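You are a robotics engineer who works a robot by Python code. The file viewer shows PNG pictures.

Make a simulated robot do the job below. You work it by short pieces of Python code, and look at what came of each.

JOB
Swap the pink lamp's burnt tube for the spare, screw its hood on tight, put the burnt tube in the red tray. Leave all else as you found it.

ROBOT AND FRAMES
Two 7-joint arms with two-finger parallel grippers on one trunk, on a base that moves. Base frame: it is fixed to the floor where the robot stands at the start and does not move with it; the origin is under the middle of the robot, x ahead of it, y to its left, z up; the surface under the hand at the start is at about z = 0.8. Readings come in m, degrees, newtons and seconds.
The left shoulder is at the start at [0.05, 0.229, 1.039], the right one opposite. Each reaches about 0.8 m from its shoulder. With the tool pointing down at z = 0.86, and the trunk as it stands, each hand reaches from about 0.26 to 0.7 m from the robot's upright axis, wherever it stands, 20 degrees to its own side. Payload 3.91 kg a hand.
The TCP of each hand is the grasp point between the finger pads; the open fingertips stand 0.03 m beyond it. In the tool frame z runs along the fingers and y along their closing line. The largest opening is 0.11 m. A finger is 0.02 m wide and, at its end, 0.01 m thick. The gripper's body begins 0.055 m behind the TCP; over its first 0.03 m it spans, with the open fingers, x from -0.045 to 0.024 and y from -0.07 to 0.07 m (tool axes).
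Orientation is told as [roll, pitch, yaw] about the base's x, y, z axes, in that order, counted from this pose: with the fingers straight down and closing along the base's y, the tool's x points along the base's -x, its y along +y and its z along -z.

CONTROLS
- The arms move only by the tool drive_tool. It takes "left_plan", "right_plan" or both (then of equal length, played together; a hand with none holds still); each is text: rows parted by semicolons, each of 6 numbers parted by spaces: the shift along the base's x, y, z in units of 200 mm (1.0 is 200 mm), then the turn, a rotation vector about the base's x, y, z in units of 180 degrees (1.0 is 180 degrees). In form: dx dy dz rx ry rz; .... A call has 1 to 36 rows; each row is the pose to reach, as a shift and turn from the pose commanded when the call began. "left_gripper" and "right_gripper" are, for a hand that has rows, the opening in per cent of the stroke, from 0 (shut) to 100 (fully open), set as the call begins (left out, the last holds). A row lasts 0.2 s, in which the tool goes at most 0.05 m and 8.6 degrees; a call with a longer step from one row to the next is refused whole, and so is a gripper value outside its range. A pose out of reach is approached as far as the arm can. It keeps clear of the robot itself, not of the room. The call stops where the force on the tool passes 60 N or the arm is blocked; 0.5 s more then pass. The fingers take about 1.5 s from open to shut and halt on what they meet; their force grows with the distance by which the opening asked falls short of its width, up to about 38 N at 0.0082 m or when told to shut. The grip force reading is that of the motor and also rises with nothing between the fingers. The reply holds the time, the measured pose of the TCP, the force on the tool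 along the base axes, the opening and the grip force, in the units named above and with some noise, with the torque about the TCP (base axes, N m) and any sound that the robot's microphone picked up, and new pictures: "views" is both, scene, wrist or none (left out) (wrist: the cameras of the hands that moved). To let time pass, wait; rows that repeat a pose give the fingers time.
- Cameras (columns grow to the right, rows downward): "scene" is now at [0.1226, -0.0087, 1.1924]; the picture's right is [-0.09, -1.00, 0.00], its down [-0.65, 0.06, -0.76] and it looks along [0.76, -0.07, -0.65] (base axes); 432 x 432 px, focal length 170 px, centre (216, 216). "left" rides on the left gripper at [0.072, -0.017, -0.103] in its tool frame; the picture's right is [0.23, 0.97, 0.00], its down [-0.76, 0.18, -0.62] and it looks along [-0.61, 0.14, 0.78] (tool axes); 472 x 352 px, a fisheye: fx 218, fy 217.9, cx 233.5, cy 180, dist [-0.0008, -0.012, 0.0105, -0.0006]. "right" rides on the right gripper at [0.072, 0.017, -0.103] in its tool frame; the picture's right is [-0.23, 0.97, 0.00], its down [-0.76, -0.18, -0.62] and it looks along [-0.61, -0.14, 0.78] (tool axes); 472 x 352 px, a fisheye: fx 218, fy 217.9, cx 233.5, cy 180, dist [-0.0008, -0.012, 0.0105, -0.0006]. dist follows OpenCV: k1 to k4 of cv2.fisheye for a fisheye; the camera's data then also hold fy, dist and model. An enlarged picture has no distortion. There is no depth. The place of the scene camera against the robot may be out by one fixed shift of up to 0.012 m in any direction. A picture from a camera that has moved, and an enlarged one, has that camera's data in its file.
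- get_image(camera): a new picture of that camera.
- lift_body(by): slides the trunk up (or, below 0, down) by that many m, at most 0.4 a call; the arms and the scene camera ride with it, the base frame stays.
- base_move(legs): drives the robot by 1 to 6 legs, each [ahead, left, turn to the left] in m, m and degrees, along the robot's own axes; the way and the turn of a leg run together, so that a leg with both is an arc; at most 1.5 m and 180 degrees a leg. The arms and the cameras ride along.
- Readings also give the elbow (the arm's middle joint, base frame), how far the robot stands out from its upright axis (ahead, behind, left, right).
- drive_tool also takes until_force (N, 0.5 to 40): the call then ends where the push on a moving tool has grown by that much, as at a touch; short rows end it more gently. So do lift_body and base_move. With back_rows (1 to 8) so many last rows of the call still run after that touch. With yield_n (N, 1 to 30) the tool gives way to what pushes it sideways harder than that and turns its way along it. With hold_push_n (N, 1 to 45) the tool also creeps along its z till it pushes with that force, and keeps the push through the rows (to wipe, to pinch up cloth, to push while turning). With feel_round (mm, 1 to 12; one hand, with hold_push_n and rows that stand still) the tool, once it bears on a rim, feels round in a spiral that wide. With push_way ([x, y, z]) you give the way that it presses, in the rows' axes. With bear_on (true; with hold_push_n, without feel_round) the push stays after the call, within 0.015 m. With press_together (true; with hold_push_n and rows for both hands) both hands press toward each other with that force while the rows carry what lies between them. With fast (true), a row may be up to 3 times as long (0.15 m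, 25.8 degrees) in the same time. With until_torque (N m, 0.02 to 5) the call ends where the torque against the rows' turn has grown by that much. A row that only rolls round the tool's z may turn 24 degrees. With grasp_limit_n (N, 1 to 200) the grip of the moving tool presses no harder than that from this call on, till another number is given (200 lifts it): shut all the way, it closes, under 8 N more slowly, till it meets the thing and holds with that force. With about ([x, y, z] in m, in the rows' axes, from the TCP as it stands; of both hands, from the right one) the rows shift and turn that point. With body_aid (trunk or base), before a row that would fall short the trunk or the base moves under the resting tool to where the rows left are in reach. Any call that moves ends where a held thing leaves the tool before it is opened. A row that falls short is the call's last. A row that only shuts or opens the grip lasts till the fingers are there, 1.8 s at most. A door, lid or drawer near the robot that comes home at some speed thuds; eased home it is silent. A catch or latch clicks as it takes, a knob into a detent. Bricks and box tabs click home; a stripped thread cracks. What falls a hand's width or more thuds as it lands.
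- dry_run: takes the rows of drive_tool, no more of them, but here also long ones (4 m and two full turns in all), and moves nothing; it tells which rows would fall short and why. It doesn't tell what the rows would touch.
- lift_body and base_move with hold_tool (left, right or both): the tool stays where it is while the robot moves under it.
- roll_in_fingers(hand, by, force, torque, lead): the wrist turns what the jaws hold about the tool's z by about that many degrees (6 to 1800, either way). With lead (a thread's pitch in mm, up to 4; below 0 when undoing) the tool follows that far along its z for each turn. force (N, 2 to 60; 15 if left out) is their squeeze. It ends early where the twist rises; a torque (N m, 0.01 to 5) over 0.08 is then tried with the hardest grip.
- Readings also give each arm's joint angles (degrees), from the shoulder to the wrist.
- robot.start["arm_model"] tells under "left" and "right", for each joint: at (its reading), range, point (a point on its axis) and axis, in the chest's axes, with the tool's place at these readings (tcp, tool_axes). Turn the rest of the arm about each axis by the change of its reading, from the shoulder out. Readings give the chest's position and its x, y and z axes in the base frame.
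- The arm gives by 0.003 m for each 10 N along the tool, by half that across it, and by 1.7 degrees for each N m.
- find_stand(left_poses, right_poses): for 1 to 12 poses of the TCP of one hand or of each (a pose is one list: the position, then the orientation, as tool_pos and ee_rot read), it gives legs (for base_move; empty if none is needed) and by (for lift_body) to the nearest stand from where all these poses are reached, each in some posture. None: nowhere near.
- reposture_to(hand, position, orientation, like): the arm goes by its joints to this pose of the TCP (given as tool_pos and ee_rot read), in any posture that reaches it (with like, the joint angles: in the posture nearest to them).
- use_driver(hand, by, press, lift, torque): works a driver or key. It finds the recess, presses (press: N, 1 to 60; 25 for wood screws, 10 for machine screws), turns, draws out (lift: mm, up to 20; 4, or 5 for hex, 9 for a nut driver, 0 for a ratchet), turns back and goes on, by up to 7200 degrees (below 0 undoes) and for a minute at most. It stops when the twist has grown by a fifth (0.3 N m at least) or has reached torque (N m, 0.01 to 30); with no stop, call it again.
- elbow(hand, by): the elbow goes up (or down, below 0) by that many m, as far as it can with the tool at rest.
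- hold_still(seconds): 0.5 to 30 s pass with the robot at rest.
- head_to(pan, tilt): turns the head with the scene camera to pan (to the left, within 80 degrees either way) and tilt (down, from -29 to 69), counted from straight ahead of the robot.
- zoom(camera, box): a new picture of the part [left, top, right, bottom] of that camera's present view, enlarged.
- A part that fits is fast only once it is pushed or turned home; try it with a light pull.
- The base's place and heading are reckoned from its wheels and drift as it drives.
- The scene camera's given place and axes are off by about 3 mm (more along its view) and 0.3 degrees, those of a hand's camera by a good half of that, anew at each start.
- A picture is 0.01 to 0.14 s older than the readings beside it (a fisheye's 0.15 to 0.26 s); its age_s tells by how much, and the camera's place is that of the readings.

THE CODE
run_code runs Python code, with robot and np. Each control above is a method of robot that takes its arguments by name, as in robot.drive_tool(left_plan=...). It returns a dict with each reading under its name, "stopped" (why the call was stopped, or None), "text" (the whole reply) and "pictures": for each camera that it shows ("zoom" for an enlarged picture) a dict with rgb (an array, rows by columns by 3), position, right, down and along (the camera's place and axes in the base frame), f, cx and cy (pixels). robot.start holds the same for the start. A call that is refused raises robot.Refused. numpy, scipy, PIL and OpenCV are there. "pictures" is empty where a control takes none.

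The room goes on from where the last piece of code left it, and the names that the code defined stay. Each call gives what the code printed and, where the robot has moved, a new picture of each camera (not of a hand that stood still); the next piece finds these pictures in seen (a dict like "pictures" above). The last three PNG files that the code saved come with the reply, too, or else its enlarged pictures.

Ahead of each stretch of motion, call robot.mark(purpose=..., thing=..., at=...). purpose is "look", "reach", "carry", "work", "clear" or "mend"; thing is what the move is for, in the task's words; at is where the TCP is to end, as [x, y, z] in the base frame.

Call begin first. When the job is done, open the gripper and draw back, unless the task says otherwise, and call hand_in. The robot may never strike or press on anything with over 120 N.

Request:
begin()

```text
The code runs in /workdir/runs/start0.
time: 0.0
left_tool_pos: [0.5239, 0.0806, 1.0561]
left_ee_rot: [0.0, 0.1, 0.0]
left_ft_force: [0.4, 0.1, -0.4]
left_ft_torque: [-0.01, -0.02, -0.01]
left_opening: 0.11
left_grip_force: 0.1
left_joint angles: [109.9, 15.1, -83.0, 63.7, -77.5, 109.1, -128.0]
left_elbow: [0.3371, 0.289, 1.1449]
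right_tool_pos: [0.3719, -0.3028, 1.0725]
right_ee_rot: [0.0, 0.0, 0.0]
right_ft_force: [-0.5, -0.6, -0.3]
right_ft_torque: [-0.01, -0.02, 0.0]
right_opening: 0.11
right_grip_force: 0.0
right_joint angles: [-14.3, 130.3, 34.7, 105.8, -48.4, 92.2, -145.8]
right_elbow: [0.1171, -0.4552, 1.2368]
trunk travel left (down, up): [-0.259, 0.244]
robot x, y, heading: [-0.0018, -0.0003, 0.1]
stands out: [0.572, 0.295, 0.357, 0.533]
chest position: [0.0003, 0.0004, 1.0392]
chest axes: [[1.0, 0.0, 0.0], [0.0, 1.0, 0.0], [0.0, 0.0, 1.0]]
head pan, tilt: [-5.3, 40.6]
at 0 s; pictures: scene, right, left
```

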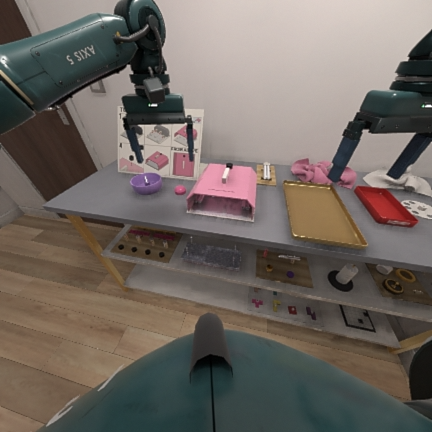

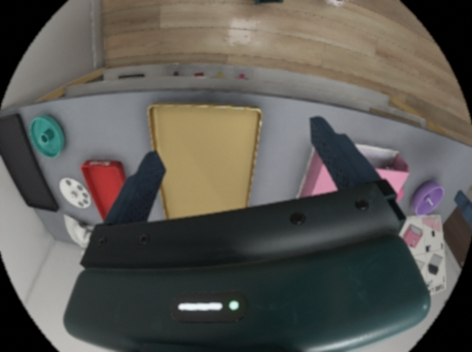

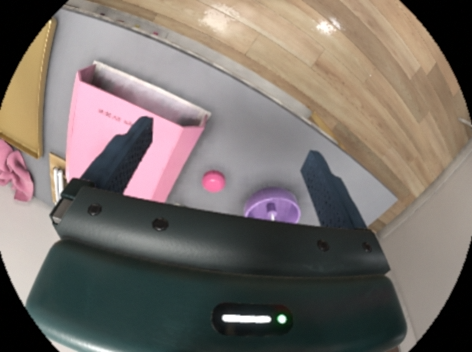

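```python
print(robot.start.keys())
print(robot.start['arm_model'])
from PIL import Image
def sv(p,name,scale=1):
    a=p['rgb'] if isinstance(p,dict) else p
    im=Image.fromarray(np.asarray(a).astype(np.uint8))
    if scale!=1: im=im.resize((int(im.width*scale),int(im.height*scale)),Image.LANCZOS)
    im.save(name)
Z={}
for nm,box in [('card',[110,95,210,195]),('lamp',[180,150,265,235]),('mid',[120,130,300,260])]:
    r=robot.zoom(camera='scene',box=box)
    p=r['pictures']['zoom']; Z[nm]=p
    print(nm,p['rgb'].shape,{k:v for k,v in p.items() if k!='rgb'})
    sv(p,nm+'.png',2)
```

```text
dict_keys(['stopped', 'text', 'time', 'left_tool_pos', 'left_ee_rot', 'left_ft_force', 'left_ft_torque', 'left_opening', 'left_grip_force', 'left_joint angles', 'left_elbow', 'right_tool_pos', 'right_ee_rot', 'right_ft_force', 'right_ft_torque', 'right_opening', 'right_grip_force', 'right_joint angles', 'right_elbow', 'trunk travel left (down, up)', 'robot x, y, heading', 'stands out', 'chest position', 'chest axes', 'head pan, tilt', 'pictures', 'arm_model'])
{'left': {'at': [109.91, 15.07, -82.96, 63.73, -77.47, 109.12, -128.02], 'range': [[-66.0, 170.0], [-23.0, 147.0], [-147.0, 147.0], [2.0, 144.0], [-164.0, 164.0], [-115.0, 115.0], [-172.0, 172.0]], 'point': [[0.05, 0.1646, 0.0], [0.05, 0.229, 0.0], [0.1344, 0.2532, 0.0306], [0.3355, 0.2904, 0.106], [0.4058, 0.2321, 0.1415], [0.5246, 0.0803, 0.2084], [0.5246, 0.0803, 0.1534]], 'axis': [[0.0, -1.0, 0.0], [-0.3405, 0.0, 0.9402], [-0.9079, -0.2599, -0.3288], [0.3679, -0.1183, -0.9223], [-0.582, 0.7443, -0.3276], [0.7878, 0.6159, 0.0], [0.0, 0.0, 1.0]], 'slides': [False, False, False, False, False, False, False], 'tcp': [0.5246, 0.0803, 0.0184], 'tool_axes': [[-1.0, 0.0, 0.0], [0.0, 1.0, 0.0], [0.0, 0.0, -1.0]]}, 'right': {'at': [-14.26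, 130.32, 34.66, 105.81, -48.42, 92.19, -145.82], 'range': [[-66.0, 170.0], [-23.0, 147.0], [-147.0, 147.0], [2.0, 144.0], [-164.0, 164.0], [-115.0, 115.0], [-172.0, 172.0]], 'point': [[0.05, -0.1646, 0.0], [0.05, -0.229, 0.0], [0.0648, -0.2999, 0.0583], [0.1175, -0.458, 0.1988], [0.2048, -0.4167, 0.2157], [0.3734, -0.3021, 0.2236], [0.3734, -0.3021, 0.1686]], 'axis': [[0.0, -1.0, 0.0], [-0.9692, 0.0, 0.2463], [0.1593, -0.7625, 0.6271], [-0.3968, 0.5322, 0.7479], [0.8263, 0.5618, 0.0386], [-0.5623, 0.8269, 0.0007], [0.0, 0.0008, -1.0]], 'slides': [False, False, False, False, False, False, False], 'tcp': [0.3734, -0.302, 0.0336], 'tool_axes': [[-1.0, -0.0006, 0.0], [-0.0006, 1.0, 0.0008], [0.0, 0.0008, -1.0]]}}
card (432, 432, 3) {'position': array([ 0.1226, -0.0087,  1.1924]), 'right': array([-0.0927, -0.9957,  0.    ]), 'down': array([-0.6483,  0.0604, -0.759 ]), 'along': array([ 0.7557, -0.0704, -0.6511]), 'f': 733.9, 'cx': 457.9, 'cy': 522.7, 'age_s': 0.03}
lamp (432, 432, 3) {'position': array([ 0.1226, -0.0087,  1.1924]), 'right': array([-0.0927, -0.9957,  0.    ]), 'down': array([-0.6483,  0.0604, -0.759 ]), 'along': array([ 0.7557, -0.0704, -0.6511]), 'f': 863.4, 'cx': 183.0, 'cy': 335.4, 'age_s': 0.03}
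mid (432, 432, 3) {'position': array([ 0.1226, -0.0087,  1.1924]), 'right': array([-0.0927, -0.9957,  0.    ]), 'down': array([-0.6483,  0.0604, -0.759 ]), 'along': array([ 0.7557, -0.0704, -0.6511]), 'f': 407.7, 'cx': 230.4, 'cy': 266.4, 'age_s': 0.03}
at 0 s; pictures: card.png, lamp.png, mid.png
```

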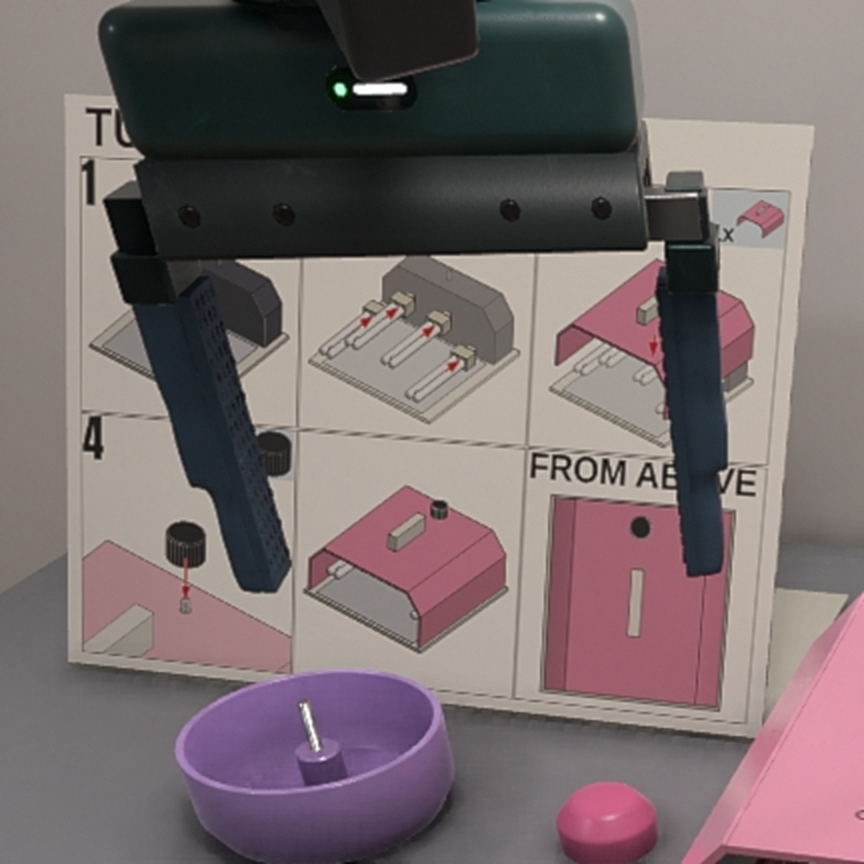

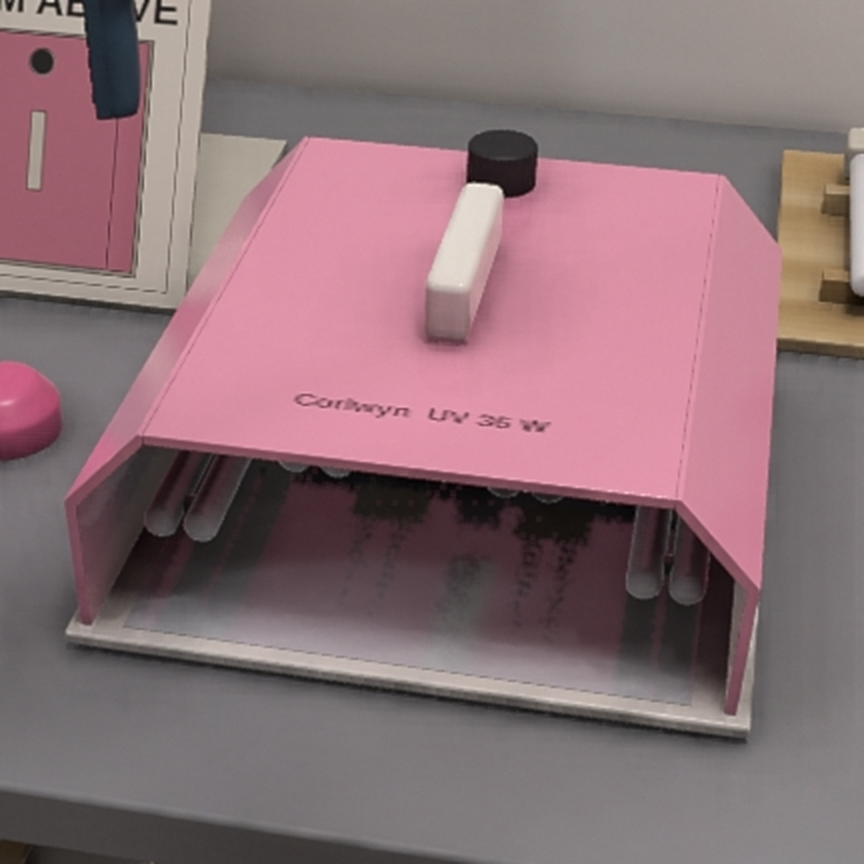

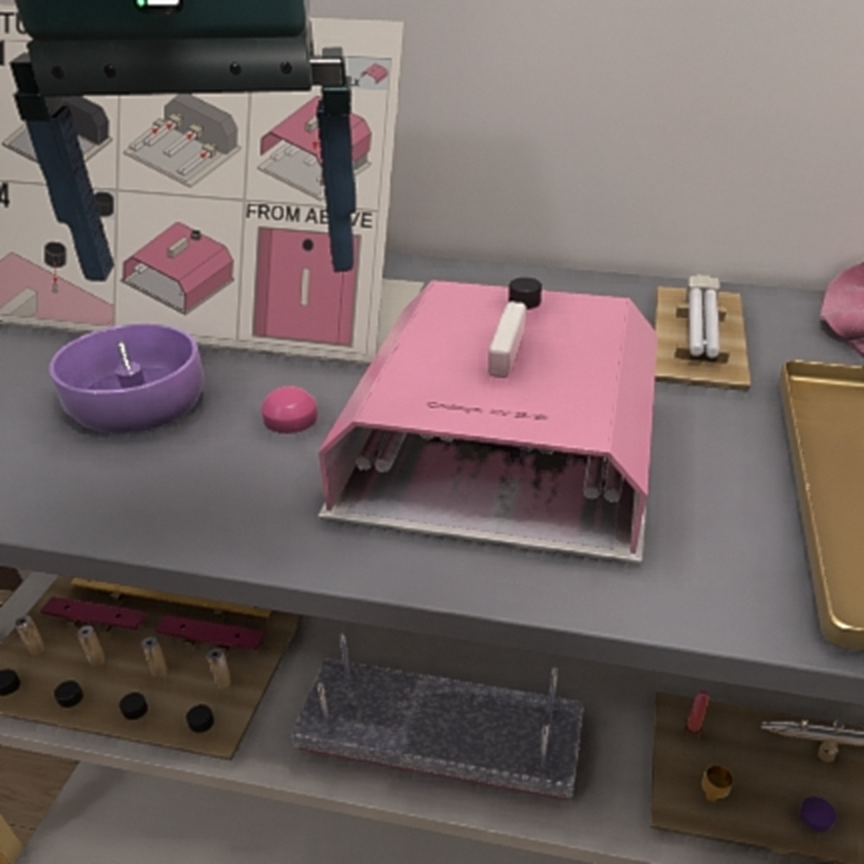

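```python
for nm,box in [('spare',[245,150,290,195]),('right',[270,130,432,292]),('card2',[138,115,183,160])]:
    r=robot.zoom(camera='scene',box=box)
    p=r['pictures']['zoom']; Z[nm]=p
    print(nm,p['rgb'].shape,{k:v for k,v in p.items() if k!='rgb'})
    sv(p,nm+'.png',2)
for k,p in robot.start['pictures'].items(): print(k,{a:v for a,v in p.items() if a!='rgb'})
```

```text
spare (432, 432, 3) {'position': array([ 0.1226, -0.0087,  1.1924]), 'right': array([-0.0927, -0.9957,  0.    ]), 'down': array([-0.6483,  0.0604, -0.759 ]), 'along': array([ 0.7557, -0.0704, -0.6511]), 'f': 1630.9, 'cx': -278.4, 'cy': 633.6, 'age_s': 0.03}
right (432, 432, 3) {'position': array([ 0.1226, -0.0087,  1.1924]), 'right': array([-0.0927, -0.9957,  0.    ]), 'down': array([-0.6483,  0.0604, -0.759 ]), 'along': array([ 0.7557, -0.0704, -0.6511]), 'f': 453.0, 'cx': -144.0, 'cy': 229.3, 'age_s': 0.03}
card2 (432, 432, 3) {'position': array([ 0.1226, -0.0087,  1.1924]), 'right': array([-0.0927, -0.9957,  0.    ]), 'down': array([-0.6483,  0.0604, -0.759 ]), 'along': array([ 0.7557, -0.0704, -0.6511]), 'f': 1630.9, 'cx': 748.8, 'cy': 969.6, 'age_s': 0.03}
scene {'position': array([ 0.1226, -0.0087,  1.1924]), 'right': array([-0.0927, -0.9957,  0.    ]), 'down': array([-0.6483,  0.0604, -0.759 ]), 'along': array([ 0.7557, -0.0704, -0.6511]), 'f': 169.9, 'cx': 216.0, 'cy': 216.0, 'age_s': 0.03}
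right {'position': array([ 0.3007, -0.2866,  1.1749]), 'right': array([2.261e-01, 9.741e-01, 1.000e-04]), 'down': array([ 0.7604, -0.1765,  0.6249]), 'along': array([ 0.6088, -0.1413, -0.7807]), 'f': 218.0, 'cx': 233.5, 'cy': 180.0, 'fy': 217.9, 'dist': array([-0.0008, -0.012 ,  0.0105, -0.0006]), 'model': 'fisheye', 'age_s': 0.228}
left {'position': array([0.4525, 0.0628, 1.1595]), 'right': array([-2.285e-01,  9.735e-01, -1.000e-04]), 'down': array([0.7616, 0.1789, 0.6229]), 'along': array([ 0.6064,  0.1423, -0.7824]), 'f': 218.0, 'cx': 233.5, 'cy': 180.0, 'fy': 217.9, 'dist': array([-0.0008, -0.012 ,  0.0105, -0.0006]), 'model': 'fisheye', 'age_s': 0.213}
at 0 s; pictures: spare.png, right.png, card2.png
```

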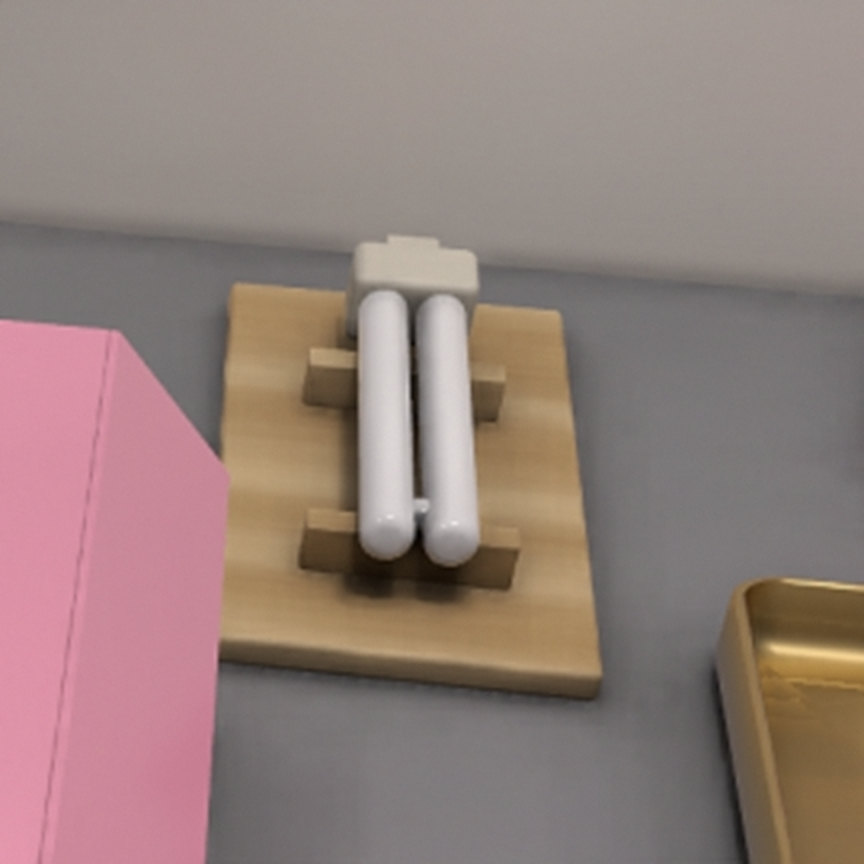

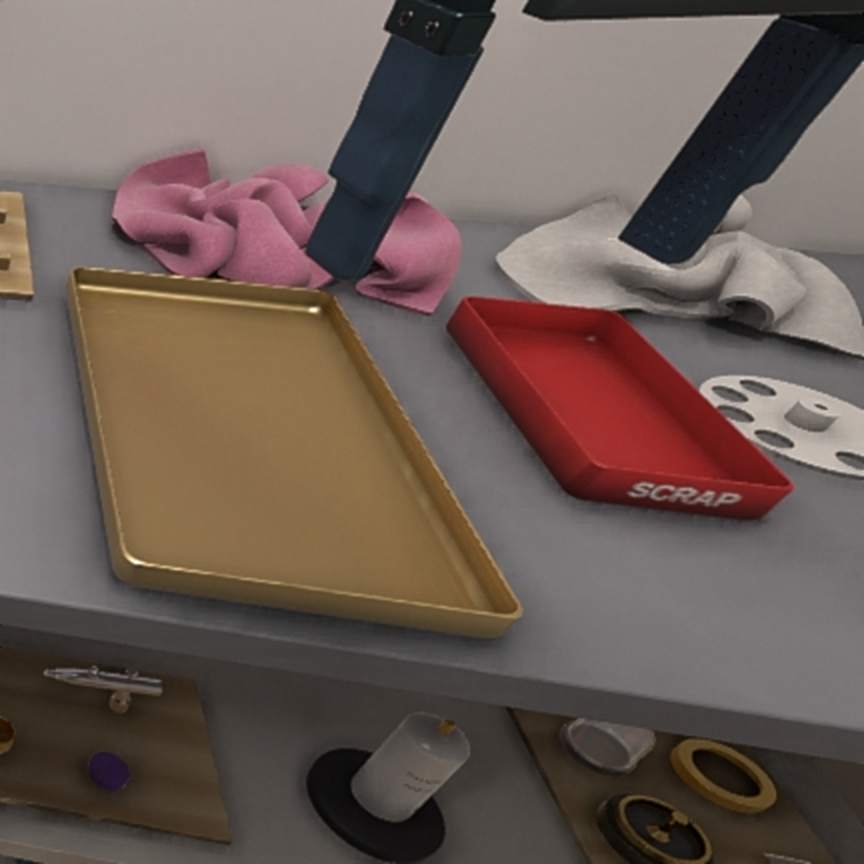

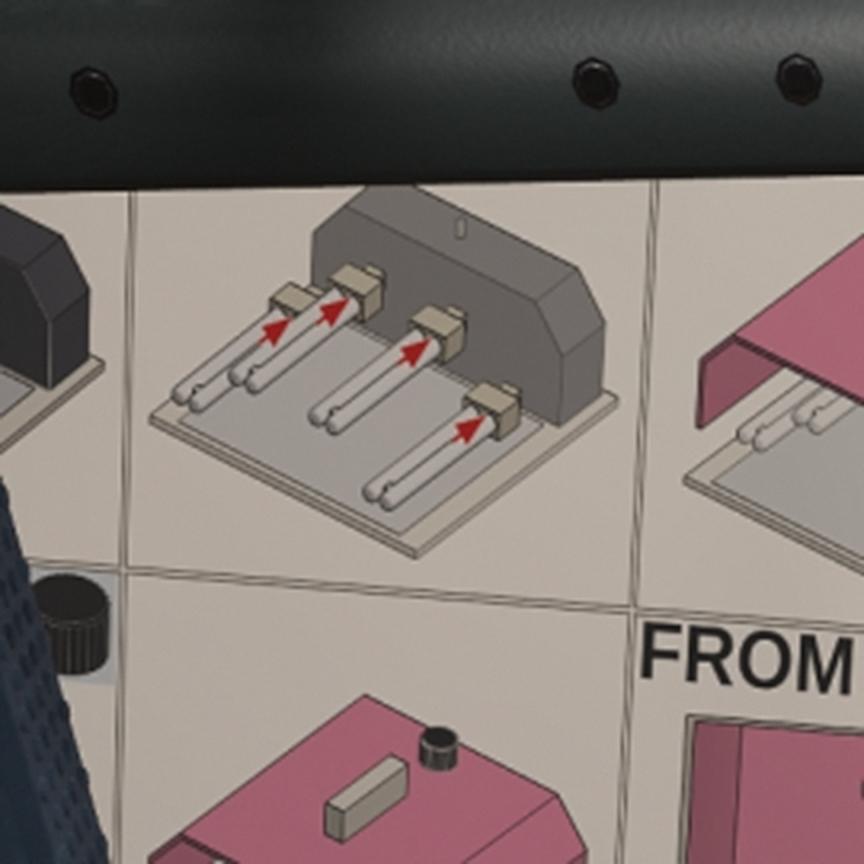

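```python
import cv2, json
from scipy.spatial.transform import Rotation as Rot
def ray(p,u,v):
    if p.get('model')=='fisheye':
        K=np.array([[p['f'],0,p['cx']],[0,p['fy'],p['cy']],[0,0,1.]])
        x,y=cv2.fisheye.undistortPoints(np.array([[[u,v]]],float),K,np.array(p['dist']))[0,0]
    else:
        x=(u-p['cx'])/p['f']; y=(v-p['cy'])/p.get('fy',p['f'])
    d=p['along']+x*p['right']+y*p['down']
    return np.array(p['position']),d/np.linalg.norm(d)
def onz(p,u,v,z):
    o,d=ray(p,u,v); return o+d*(z-o[2])/d[2]
def onplane(p,u,v,n,c):
    o,d=ray(p,u,v); n=np.array(n,float); return o+d*(c-o@n)/(d@n)
def tri(*rays):
    A=np.zeros((3,3));b=np.zeros(3)
    for o,d in rays:
        M=np.eye(3)-np.outer(d,d);A+=M;b+=M@o
    x=np.linalg.solve(A,b)
    return x,[float(np.linalg.norm(np.cross(x-o,d))) for o,d in rays]
def proj(p,X):
    q=np.array(X)-p['position']; c=np.array([q@p['right'],q@p['down'],q@p['along']])
    if p.get('model')=='fisheye':
        r=np.hypot(c[0],c[1]); th=np.arctan2(r,c[2]); k=p['dist']
        td=th*(1+k[0]*th**2+k[1]*th**4+k[2]*th**6+k[3]*th**8)
        return np.array([p['cx']+p['f']*td*c[0]/r,p['cy']+p['fy']*td*c[1]/r])
    return np.array([p['cx']+p['f']*c[0]/c[2],p['cy']+p.get('fy',p['f'])*c[1]/c[2]])
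def zm(cam,box,nm,s=2):
    r=robot.zoom(camera=cam,box=[int(b) for b in box]); p=r['pictures']['zoom']; Z[nm]=p; sv(p,nm+'.png',s); return p
np.set_printoptions(precision=4,suppress=True)
for cam,box,nm in [('left',[50,40,230,220],'l1'),('right',[290,120,420,240],'r1'),('right',[70,85,280,235],'r2')]:
    p=zm(cam,box,nm); print(nm,p['rgb'].shape,{k:v for k,v in p.items() if k!='rgb'})
p=Z['lamp']
for nm,uv in dict(bl=(66,640),br=(750,738)).items(): print(nm,onz(p,uv[0]/2,uv[1]/2,0.8))
```

```text
l1 (472, 472, 3) {'position': array([0.4525, 0.0628, 1.1595]), 'right': array([-0.2285,  0.9735, -0.0001]), 'down': array([0.7616, 0.1789, 0.6229]), 'along': array([ 0.6064,  0.1423, -0.7824]), 'f': 335.6, 'cx': 477.2, 'cy': 376.2, 'age_s': 0.213}
r1 (472, 472, 3) {'position': array([ 0.3007, -0.2866,  1.1749]), 'right': array([0.2261, 0.9741, 0.0001]), 'down': array([ 0.7604, -0.1765,  0.6249]), 'along': array([ 0.6088, -0.1413, -0.7807]), 'f': 502.7, 'cx': -133.4, 'cy': 235.8, 'age_s': 0.228}
r2 (472, 472, 3) {'position': array([ 0.3007, -0.2866,  1.1749]), 'right': array([0.2261, 0.9741, 0.0001]), 'down': array([ 0.7604, -0.1765,  0.6249]), 'along': array([ 0.6088, -0.1413, -0.7807]), 'f': 375.4, 'cx': 384.6, 'cy': 286.9, 'age_s': 0.228}
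bl [0.6047 0.0538 0.8   ]
br [ 0.5318 -0.1756  0.8   ]
at 0 s; pictures: l1.png, r1.png, r2.png
```

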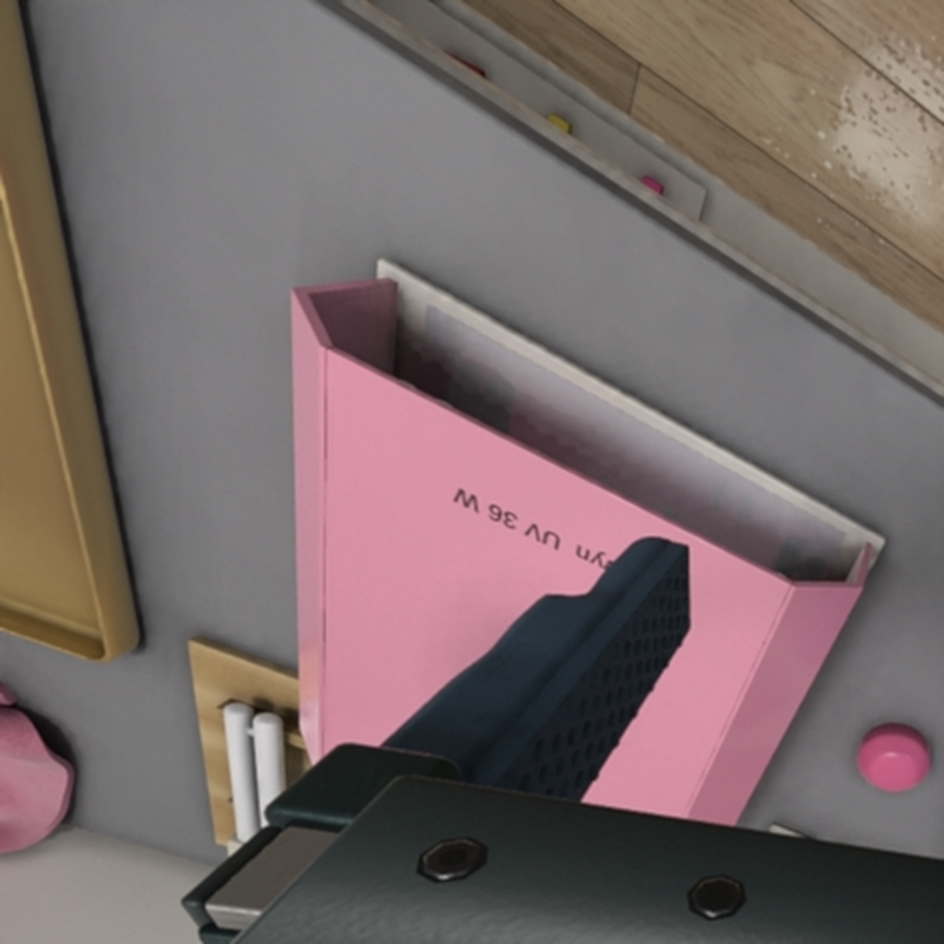

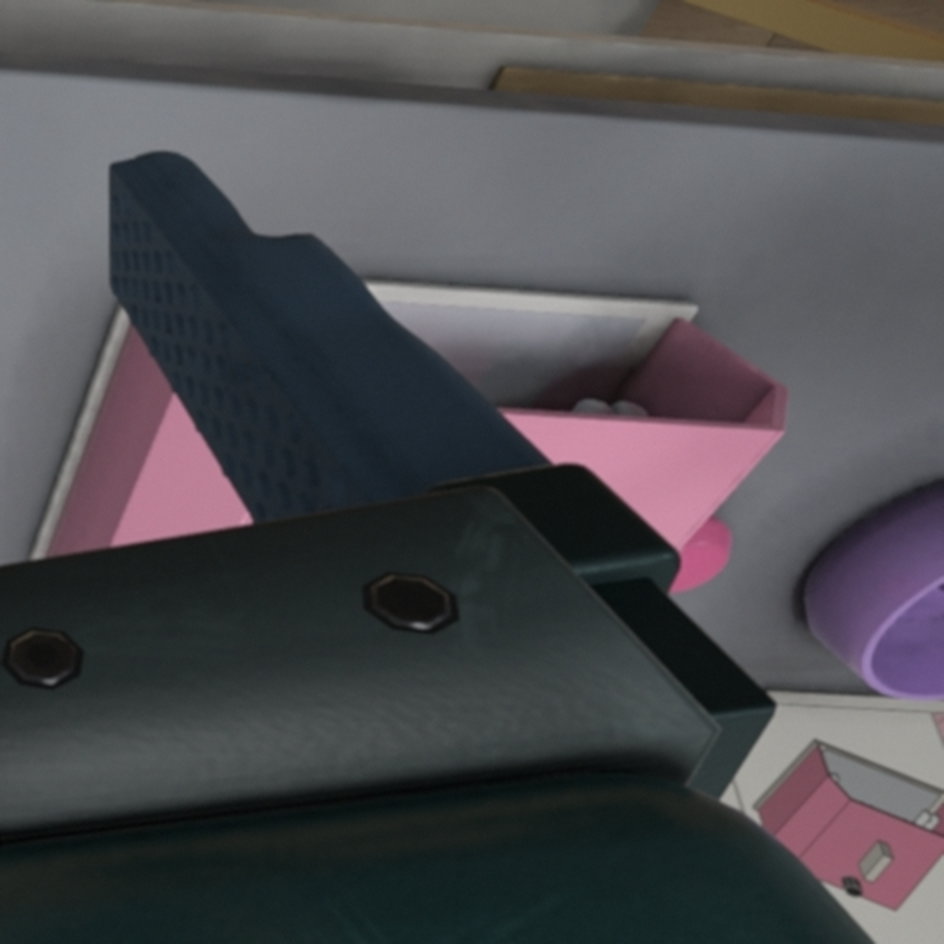

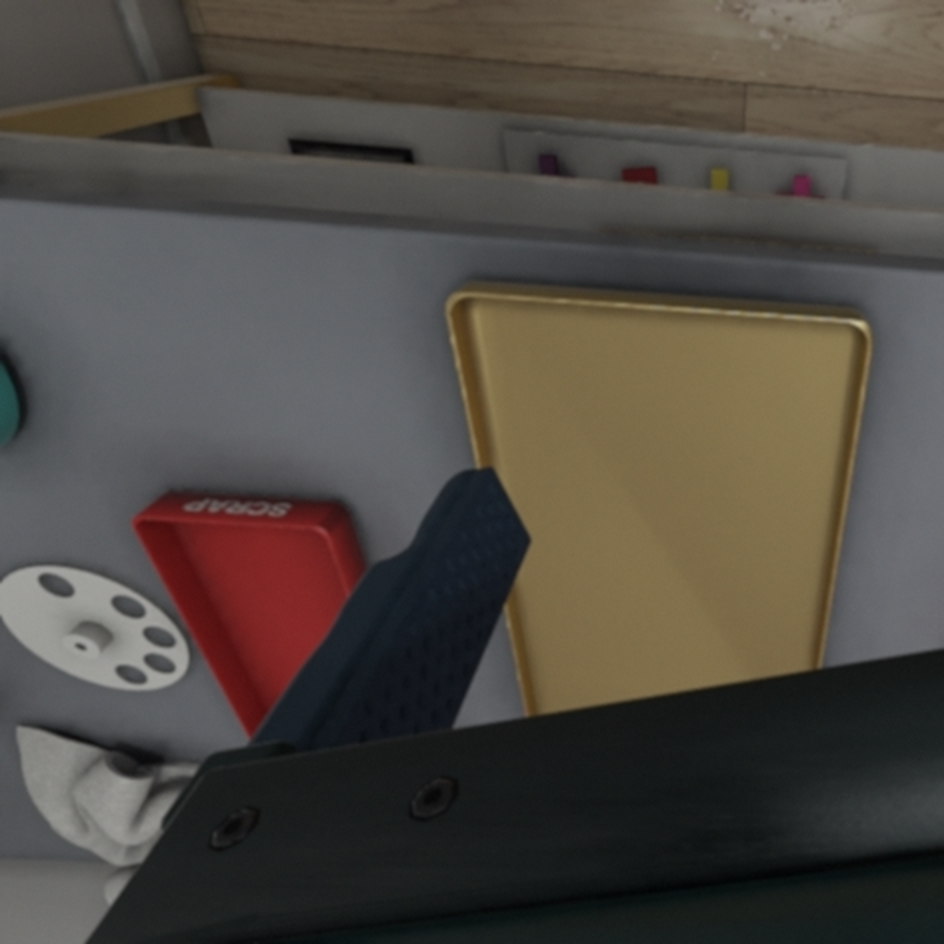

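```python
def R(nm,u,v,s=2): return ray(Z[nm],u/s,v/s)
pts={
'base FL top':[('lamp',66,632),('l1',885,541),('r1',697,307)],
'base FR top':[('lamp',750,728),('l1',378,261)],
'hood FL top':[('lamp',142,436),('l1',790,586),('r1',783,431)],
'hood FR top':[('lamp',681,499),('l1',328,348)],
'hood FL sh':[('lamp',66,500),('l1',863,588),('r1',787,389)],
'hood FR sh':[('lamp',760,585),('l1',293,290)],
'gold FL':[('right',120,565),('r2',866,320)],
'gold FR':[('right',521,615),('r2',452,296)],
'red FR':[('right',793,487),('r2',135,520)],
'red FL':[('right',595,467),('r2',325,527)],
'board FR':[('spare',600,678),('l1',190,641)],
'tubeR tip':[('spare',452,540),('l1',238,714)],
'tubeL tip':[('spare',386,535),('l1',268,724)],
}
for k,l in pts.items():
    x,e=tri(*[R(*a) for a in l]); print(k,x,np.round(e,4))
    if len(l)==3: print('    ',tri(*[R(*a) for a in l[1:]]),tri(*[R(*a) for a in l[:2]]))
```

```text
base FL top [0.5924 0.0545 0.8104] [0.0035 0.0032 0.002 ]
     (array([0.594 , 0.0574, 0.8052]), [0.00023830068619224074, 0.0002383006861924673]) (array([0.591 , 0.0546, 0.8139]), [0.003041229336873565, 0.0030412293368735823])
base FR top [ 0.5215 -0.1696  0.8132] [0.0015 0.0015]
hood FL top [0.5859 0.0211 0.8945] [0.0026 0.0021 0.0015]
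     (array([0.5869, 0.023 , 0.8924]), [0.0006036329062766065, 0.0006036329062766427]) (array([0.5875, 0.0208, 0.894 ]), [0.0021775212949369407, 0.002177521294936973])
hood FR top [ 0.536  -0.14    0.8945] [0.0022 0.0022]
hood FL sh [0.5954 0.0489 0.8642] [0.0035 0.0031 0.0016]
     (array([0.5971, 0.0518, 0.86  ]), [0.00010044373389367291, 0.00010044373389385404]) (array([0.5949, 0.049 , 0.8661]), [0.003161721753731657, 0.003161721753731702])
hood FR sh [ 0.5272 -0.1661  0.8673] [0.0018 0.0018]
gold FL [ 0.4413 -0.2688  0.8178] [0.0038 0.0038]
gold FR [ 0.3821 -0.4523  0.8281] [0.0024 0.0024]
red FR [ 0.4517 -0.6756  0.8356] [0.0024 0.0024]
red FL [ 0.4822 -0.5811  0.8313] [0.0028 0.0028]
board FR [ 0.7441 -0.3298  0.8114] [0.0007 0.0007]
tubeR tip [ 0.7779 -0.3032  0.8298] [0.0003 0.0003]
tubeL tip [ 0.7828 -0.2892  0.8292] [0.0003 0.0003]
at 0 s; pictures: none, as the robot has not moved
```

```python
from scipy.optimize import least_squares
def adj(p,dp=(0,0,0),dr=(0,0,0)):
    q=dict(p); M=Rot.from_rotvec(dr).as_matrix()
    q['position']=p['position']+np.array(dp)
    for k in('right','down','along'): q[k]=M@p[k]
    return q
camof={'lamp':0,'right':0,'spare':0,'l1':1,'r1':2,'r2':2}
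def res(x):
    out=[]
    for k,l in pts.items():
        if k.startswith('gold') or k.startswith('red'): continue
        rs=[ray(adj(Z[a[0]],x[6*camof[a[0]]:6*camof[a[0]]+3],x[6*camof[a[0]]+3:6*camof[a[0]]+6]),a[1]/2,a[2]/2) for a in l]
        X,e=tri(*rs)
        for o,d in rs: out+=list(np.cross(X-o,d)/0.0007)
    sig=np.array([.007]*3+[.005]*3+([.0015]*3+[.003]*3)*2)
    return np.r_[out,x/sig]
s=least_squares(res,np.zeros(18),x_scale=0.001); print(s.x.reshape(3,6),s.cost)
xc=s.x
def Ra(nm,u,v):
    c=camof.get(nm,0); return ray(adj(Z[nm],xc[6*c:6*c+3],xc[6*c+3:6*c+6]),u/2,v/2)
th=np.radians(-17.3); U=np.array([np.cos(th),np.sin(th),0]); V=np.array([-np.sin(th),np.cos(th),0])
T=lambda X: np.array([X@U,X@V,X[2]])
for k,l in pts.items():
    x,e=tri(*[Ra(*a) for a in l]); print(k,x,T(x),np.round(e,4))
def oz(nm,u,v,z):
    o,d=Ra(nm,u,v); return o+d*(z-o[2])/d[2]
for lab,a in {'hood BL':('lamp',307,138,.891),'hood BR':('lamp',722,176,.891),'nut bottom front':('lamp',502,196,.891),'nut top':('lamp',503,143,.908),'handle front bottom':('lamp',447,340,.891),'handle front top':('lamp',448,287,.911),'handle back top':('lamp',485,184,.911),
 'gold BL':('right',68,270,.818),'gold BR':('right',333,291,.818),'gold FL':('right',115,565,.818),'gold FR':('right',525,618,.818),'red BL':('right',465,297,.83),'red BR':('right',618,311,.83),
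 'edge1':('mid',0,543,.8),'edge2':('mid',864,668,.8),'edge3':('right',864,728,.8),'back edge':('spare',0,222,.8),'back edge2':('spare',864,297,.8),'spare cap':('spare',415,262,.835),
 'card BR':('card',765,738,.8),'card BL':('card',68,660,.8),'pinkthing':('mid',289,412,.81),'bowl':('mid',127,362,.84)}.items():
    X=oz(*a); print(lab,X,T(X))
```

```text
[[-0.0081  0.005   0.0015 -0.0028 -0.0011 -0.0001]
 [ 0.0002 -0.0006 -0.0004  0.0001  0.0006  0.0001]
 [ 0.0001  0.0003  0.0003  0.0015 -0.0004  0.0003]] 4.8330995677074275
base FL top [0.5928 0.0567 0.8084] [0.5491 0.2304 0.8084] [0.0005 0.0005 0.0004]
base FR top [ 0.5216 -0.1701  0.8096] [ 0.5486 -0.0073  0.8096] [0.0003 0.0003]
hood FL top [0.5861 0.0231 0.8935] [0.5527 0.1963 0.8935] [0.0007 0.0009 0.0004]
hood FR top [ 0.5358 -0.1394  0.8927] [0.553  0.0262 0.8927] [0.0005 0.0005]
hood FL sh [0.5958 0.0512 0.8626] [0.5536 0.226  0.8626] [0.0003 0.0004 0.0001]
hood FR sh [ 0.5271 -0.1661  0.8649] [ 0.5527 -0.0019  0.8649] [0.0001 0.0001]
gold FL [ 0.4414 -0.2687  0.8139] [ 0.5014 -0.1253  0.8139] [0.0018 0.0018]
gold FR [ 0.3812 -0.4548  0.8245] [ 0.4992 -0.3208  0.8245] [0.0002 0.0002]
red FR [ 0.451  -0.6795  0.8334] [ 0.6326 -0.5147  0.8334] [0.0005 0.0005]
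red FL [ 0.4809 -0.5825  0.8304] [ 0.6324 -0.4132  0.8304] [0.0002 0.0002]
board FR [ 0.7442 -0.3301  0.8102] [ 0.8087 -0.0939  0.8102] [0.0002 0.0002]
tubeR tip [ 0.7772 -0.3026  0.8295] [ 0.832  -0.0578  0.8295] [0.0002 0.0002]
tubeL tip [ 0.7818 -0.2884  0.8291] [ 0.8322 -0.0428  0.8291] [0.0003 0.0003]
hood BL [ 0.8136 -0.0446  0.891 ] [0.79   0.1993 0.891 ]
hood BR [ 0.7619 -0.2101  0.891 ] [0.7899 0.026  0.891 ]
nut bottom front [ 0.7514 -0.1182  0.891 ] [0.7526 0.1106 0.891 ]
nut top [ 0.7628 -0.1194  0.908 ] [0.7638 0.1128 0.908 ]
handle front bottom [ 0.6407 -0.0818  0.891 ] [0.636  0.1124 0.891 ]
handle front top [ 0.6414 -0.0816  0.911 ] [0.6366 0.1128 0.911 ]
handle back top [ 0.7201 -0.1058  0.911 ] [0.719  0.1131 0.911 ]
gold BL [ 0.7691 -0.3679  0.818 ] [ 0.8437 -0.1226  0.818 ]
gold BR [ 0.7162 -0.5705  0.818 ] [ 0.8535 -0.3317  0.818 ]
gold FL [ 0.44   -0.2625  0.818 ] [ 0.4982 -0.1198  0.818 ]
gold FR [ 0.3836 -0.4633  0.818 ] [ 0.504  -0.3283  0.818 ]
red BL [ 0.6791 -0.6502  0.83  ] [ 0.8417 -0.4188  0.83  ]
red BR [ 0.6491 -0.7525  0.83  ] [ 0.8435 -0.5254  0.83  ]
edge1 [0.5916 0.289  0.8   ] [0.4789 0.4518 0.8   ]
edge2 [ 0.4212 -0.2858  0.8   ] [ 0.4872 -0.1476  0.8   ]
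edge3 [ 0.3158 -0.6     0.8   ] [ 0.48   -0.4789  0.8   ]
back edge [ 1.034  -0.2567  0.8   ] [1.0636 0.0624 0.8   ]
back edge2 [ 0.9608 -0.4911  0.8   ] [ 1.0634 -0.1832  0.8   ]
spare cap [ 0.9172 -0.3382  0.835 ] [ 0.9762 -0.0501  0.835 ]
card BR [0.8375 0.0106 0.8   ] [0.7964 0.2592 0.8   ]
card BL [0.9684 0.4211 0.8   ] [0.7993 0.69   0.8   ]
pinkthing [0.7366 0.0883 0.81  ] [0.677  0.3033 0.81  ]
bowl [0.7835 0.2288 0.84  ] [0.68   0.4514 0.84  ]
at 0 s; pictures: none, as the robot has not moved
```

```python
p=zm('right',[200,0,330,90],'r3'); print({k:v for k,v in p.items() if k!='rgb'})
p=zm('scene',[30,160,250,380],'s_low')
p=zm('scene',[212,180,432,400],'s_low2')
W=lambda u,v,z: u*U+v*V+np.array([0,0,z])
def pose(u,v,z,pitch=0,yaw=0): return [float(a) for a in W(u,v,z)]+[0,pitch,-17.3+yaw]
for pit in (0,-15,-30,-45):
    r=robot.find_stand(right_poses=[pose(.965,-.05,.85,pit)])
    print(pit,r['text'] if r else r)
```

```text
{'position': array([ 0.3007, -0.2866,  1.1749]), 'right': array([0.2261, 0.9741, 0.0001]), 'down': array([ 0.7604, -0.1765,  0.6249]), 'along': array([ 0.6088, -0.1413, -0.7807]), 'f': 554.1, 'cx': 113.4, 'cy': 692.8, 'age_s': 0.228}
0 legs: [[0.15, -0.225, 0.0], [0.0, 0.0, 60.0]]
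by: 0.0
-15 legs: [[0.15, -0.225, 0.0], [0.0, 0.0, 60.0]]
by: 0.0
-30 legs: [[0.225, 0.075, 0.0], [0.0, 0.0, 30.0]]
by: 0.0
-45 legs: [[0.225, 0.075, 0.0], [0.0, 0.0, 15.0]]
by: 0.0
at 0 s; pictures: scene, r3.png, s_low.png, s_low2.png
```

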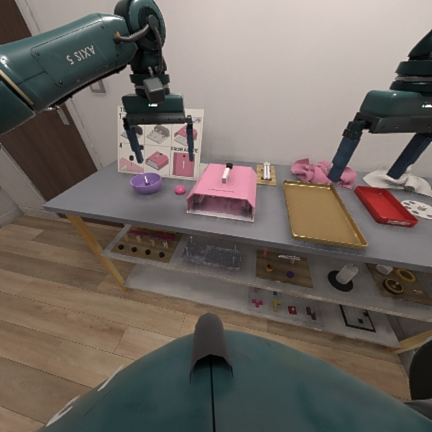

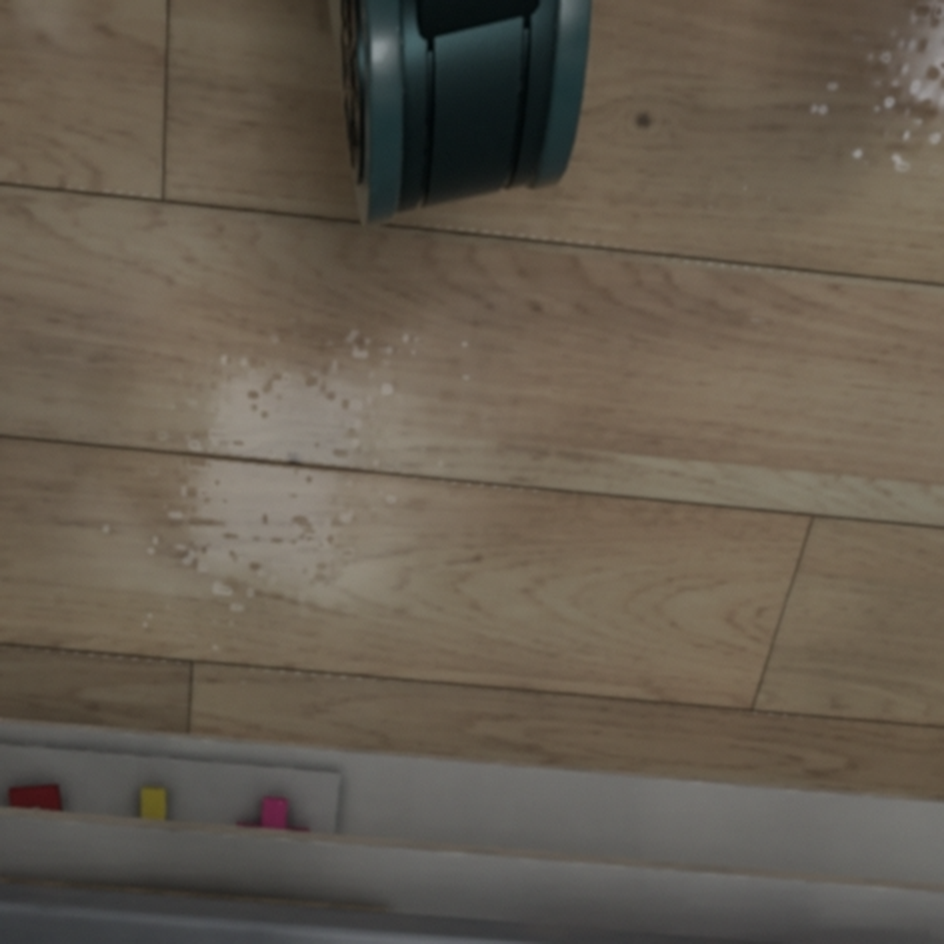

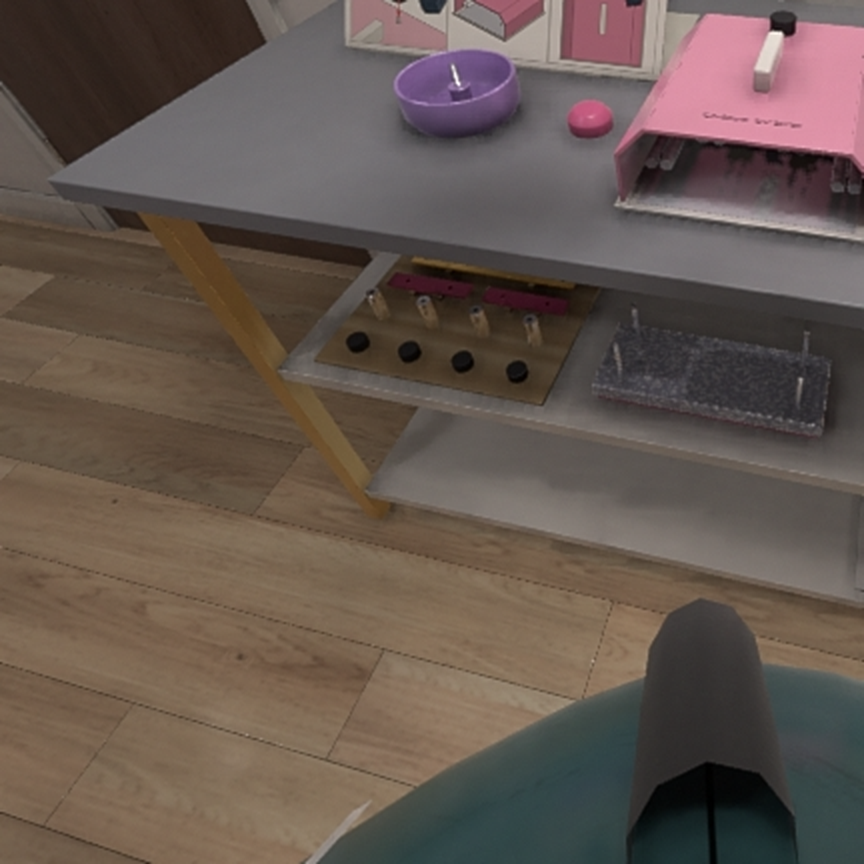

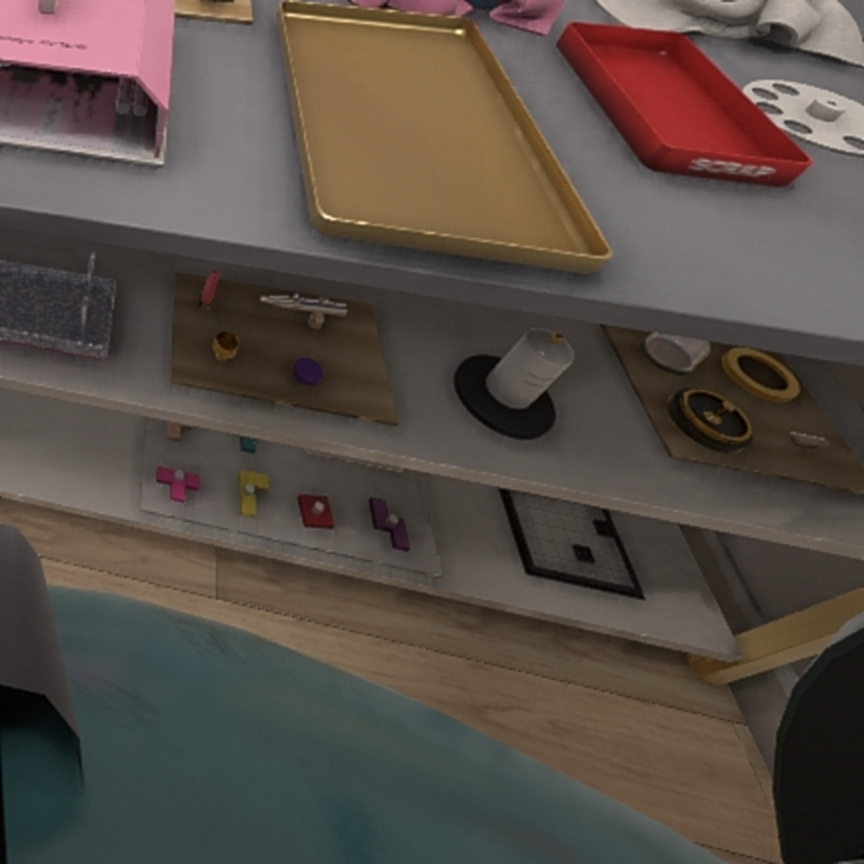

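```python
camof.update(r3=2,s_low=0,s_low2=0)
for z in (0.05,0.1,0.15,0.2): print('wheel',z,oz('r3',368,224,z),oz('r3',560,182,z))
x,e=tri(Ra('r3',342,772),Ra('s_low2',141,513)); print('shelf board corner',x,T(x),e)
zs=x[2]-.005
print('shelf edge',T(oz('r3',0,718,zs)),T(oz('r3',944,800,zs)),T(oz('s_low2',0,497,zs)),T(oz('s_low',367,490,zs)))
print('legs',T(oz('s_low',378,518,0)),T(oz('s_low2',700,684,0)),'table corner',T(oz('s_low',50,180,.8)))
AM=robot.start['arm_model']
def fk(side,q,full=False):
    m=AM[side]; M=np.eye(3); t=np.zeros(3); P=[]
    for i in range(7):
        a=np.array(m['axis'][i]);a=a/np.linalg.norm(a);p=np.array(m['point'][i])
        P.append(M@p+t)
        Ri=Rot.from_rotvec(a*np.radians(q[i]-m['at'][i])).as_matrix()
        t=t+M@(p-Ri@p); M=M@Ri
    tcp=M@np.array(m['tcp'])+t; A=M@np.array(m['tool_axes']).T
    return (tcp,A,P) if full else (tcp,A)
R0=np.diag([-1.,1,-1])
def rpy2R(r): return Rot.from_euler('xyz',r,degrees=True).as_matrix()@R0
def R2rpy(M): return Rot.from_matrix(M@R0.T).as_euler('xyz',degrees=True)
def ik(side,pos,M,stand,q0):
    bx,by,h,cz=stand; H=Rot.from_euler('z',h,degrees=True).as_matrix()
    p=H.T@(np.array(pos)-[bx,by,cz]); Mt=H.T@M
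    rg=np.array(AM[side]['range'])
    def f(q):
        t,A=fk(side,q); return np.r_[(t-p)*1000,Rot.from_matrix(A@Mt.T).as_rotvec()*300,(q-q0)*0.005]
    s=least_squares(f,np.clip(q0,rg[:,0]+3.1,rg[:,1]-3.1),bounds=(rg[:,0]+3,rg[:,1]-3))
    return s.x,np.linalg.norm(s.fun[:6])
for sd in AM:
    P=np.array(AM[sd]['point']); print(np.linalg.norm(P[3]-P[1]),np.linalg.norm(P[5]-P[3]))
print(rpy2R([0,-30,0]))
```

```text
wheel 0.05 [ 0.1763 -0.1531  0.05  ] [ 0.1862 -0.0199  0.05  ]
wheel 0.1 [ 0.1818 -0.159   0.1   ] [ 0.1913 -0.0317  0.1   ]
wheel 0.15 [ 0.1874 -0.1649  0.15  ] [ 0.1964 -0.0435  0.15  ]
wheel 0.2 [ 0.1929 -0.1708  0.2   ] [ 0.2015 -0.0554  0.2   ]
shelf board corner [ 0.4989 -0.2314  0.1105] [ 0.5451 -0.0726  0.1105] [0.0024225045914387194, 0.0024225045914385767]
shelf edge [ 0.5289 -0.3602  0.1055] [0.5303 0.4551 0.1055] [0.5231 0.1401 0.1055] [0.5343 0.7494 0.1055]
legs [0.5324 0.7673 0.    ] [ 0.5253 -0.8739  0.    ] table corner [0.4803 0.7841 0.8   ]
0.3106705811627487 0.3006436096111141
0.31067457250312586 0.3006736769323181
[[-0.866  0.     0.5  ]
 [ 0.     1.     0.   ]
 [-0.5    0.    -0.866]]
at 0 s; pictures: none, as the robot has not moved
```

```python
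p=zm('right',[100,0,400,120],'r4'); print({k:v for k,v in p.items() if k!='rgb'})
p=zm('left',[90,0,380,120],'l4'); print({k:v for k,v in p.items() if k!='rgb'})
for u in (0.80,0.85,0.88,0.9,0.92):
    r=robot.find_stand(right_poses=[pose(u,-.2,.85,0)],left_poses=[pose(u,.26,.85,0)])
    print(u,r['text'].replace('\n',' ') if r else r, T(np.array(r['legs'][0][:2]+[0])) if r and r.get('legs') else '')
```

```text
{'position': array([ 0.3007, -0.2866,  1.1749]), 'right': array([0.2261, 0.9741, 0.0001]), 'down': array([ 0.7604, -0.1765,  0.6249]), 'along': array([ 0.6088, -0.1413, -0.7807]), 'f': 150.4, 'cx': 149.4, 'cy': 322.3, 'age_s': 0.228}
{'position': array([0.4525, 0.0628, 1.1595]), 'right': array([-0.2285,  0.9735, -0.0001]), 'down': array([0.7616, 0.1789, 0.6229]), 'along': array([ 0.6064,  0.1423, -0.7824]), 'f': 209.4, 'cx': 232.0, 'cy': 412.8, 'age_s': 0.213}
0.8 legs: [[0.225, 0.075, 0.0], [0.0, 0.0, -15.0]] by: 0.0 [0.1925 0.1385 0.    ]
0.85 legs: None by: None 
0.88 legs: None by: None 
0.9 legs: None by: None 
0.92 legs: None by: None
at 0 s; pictures: scene, r4.png, l4.png
```

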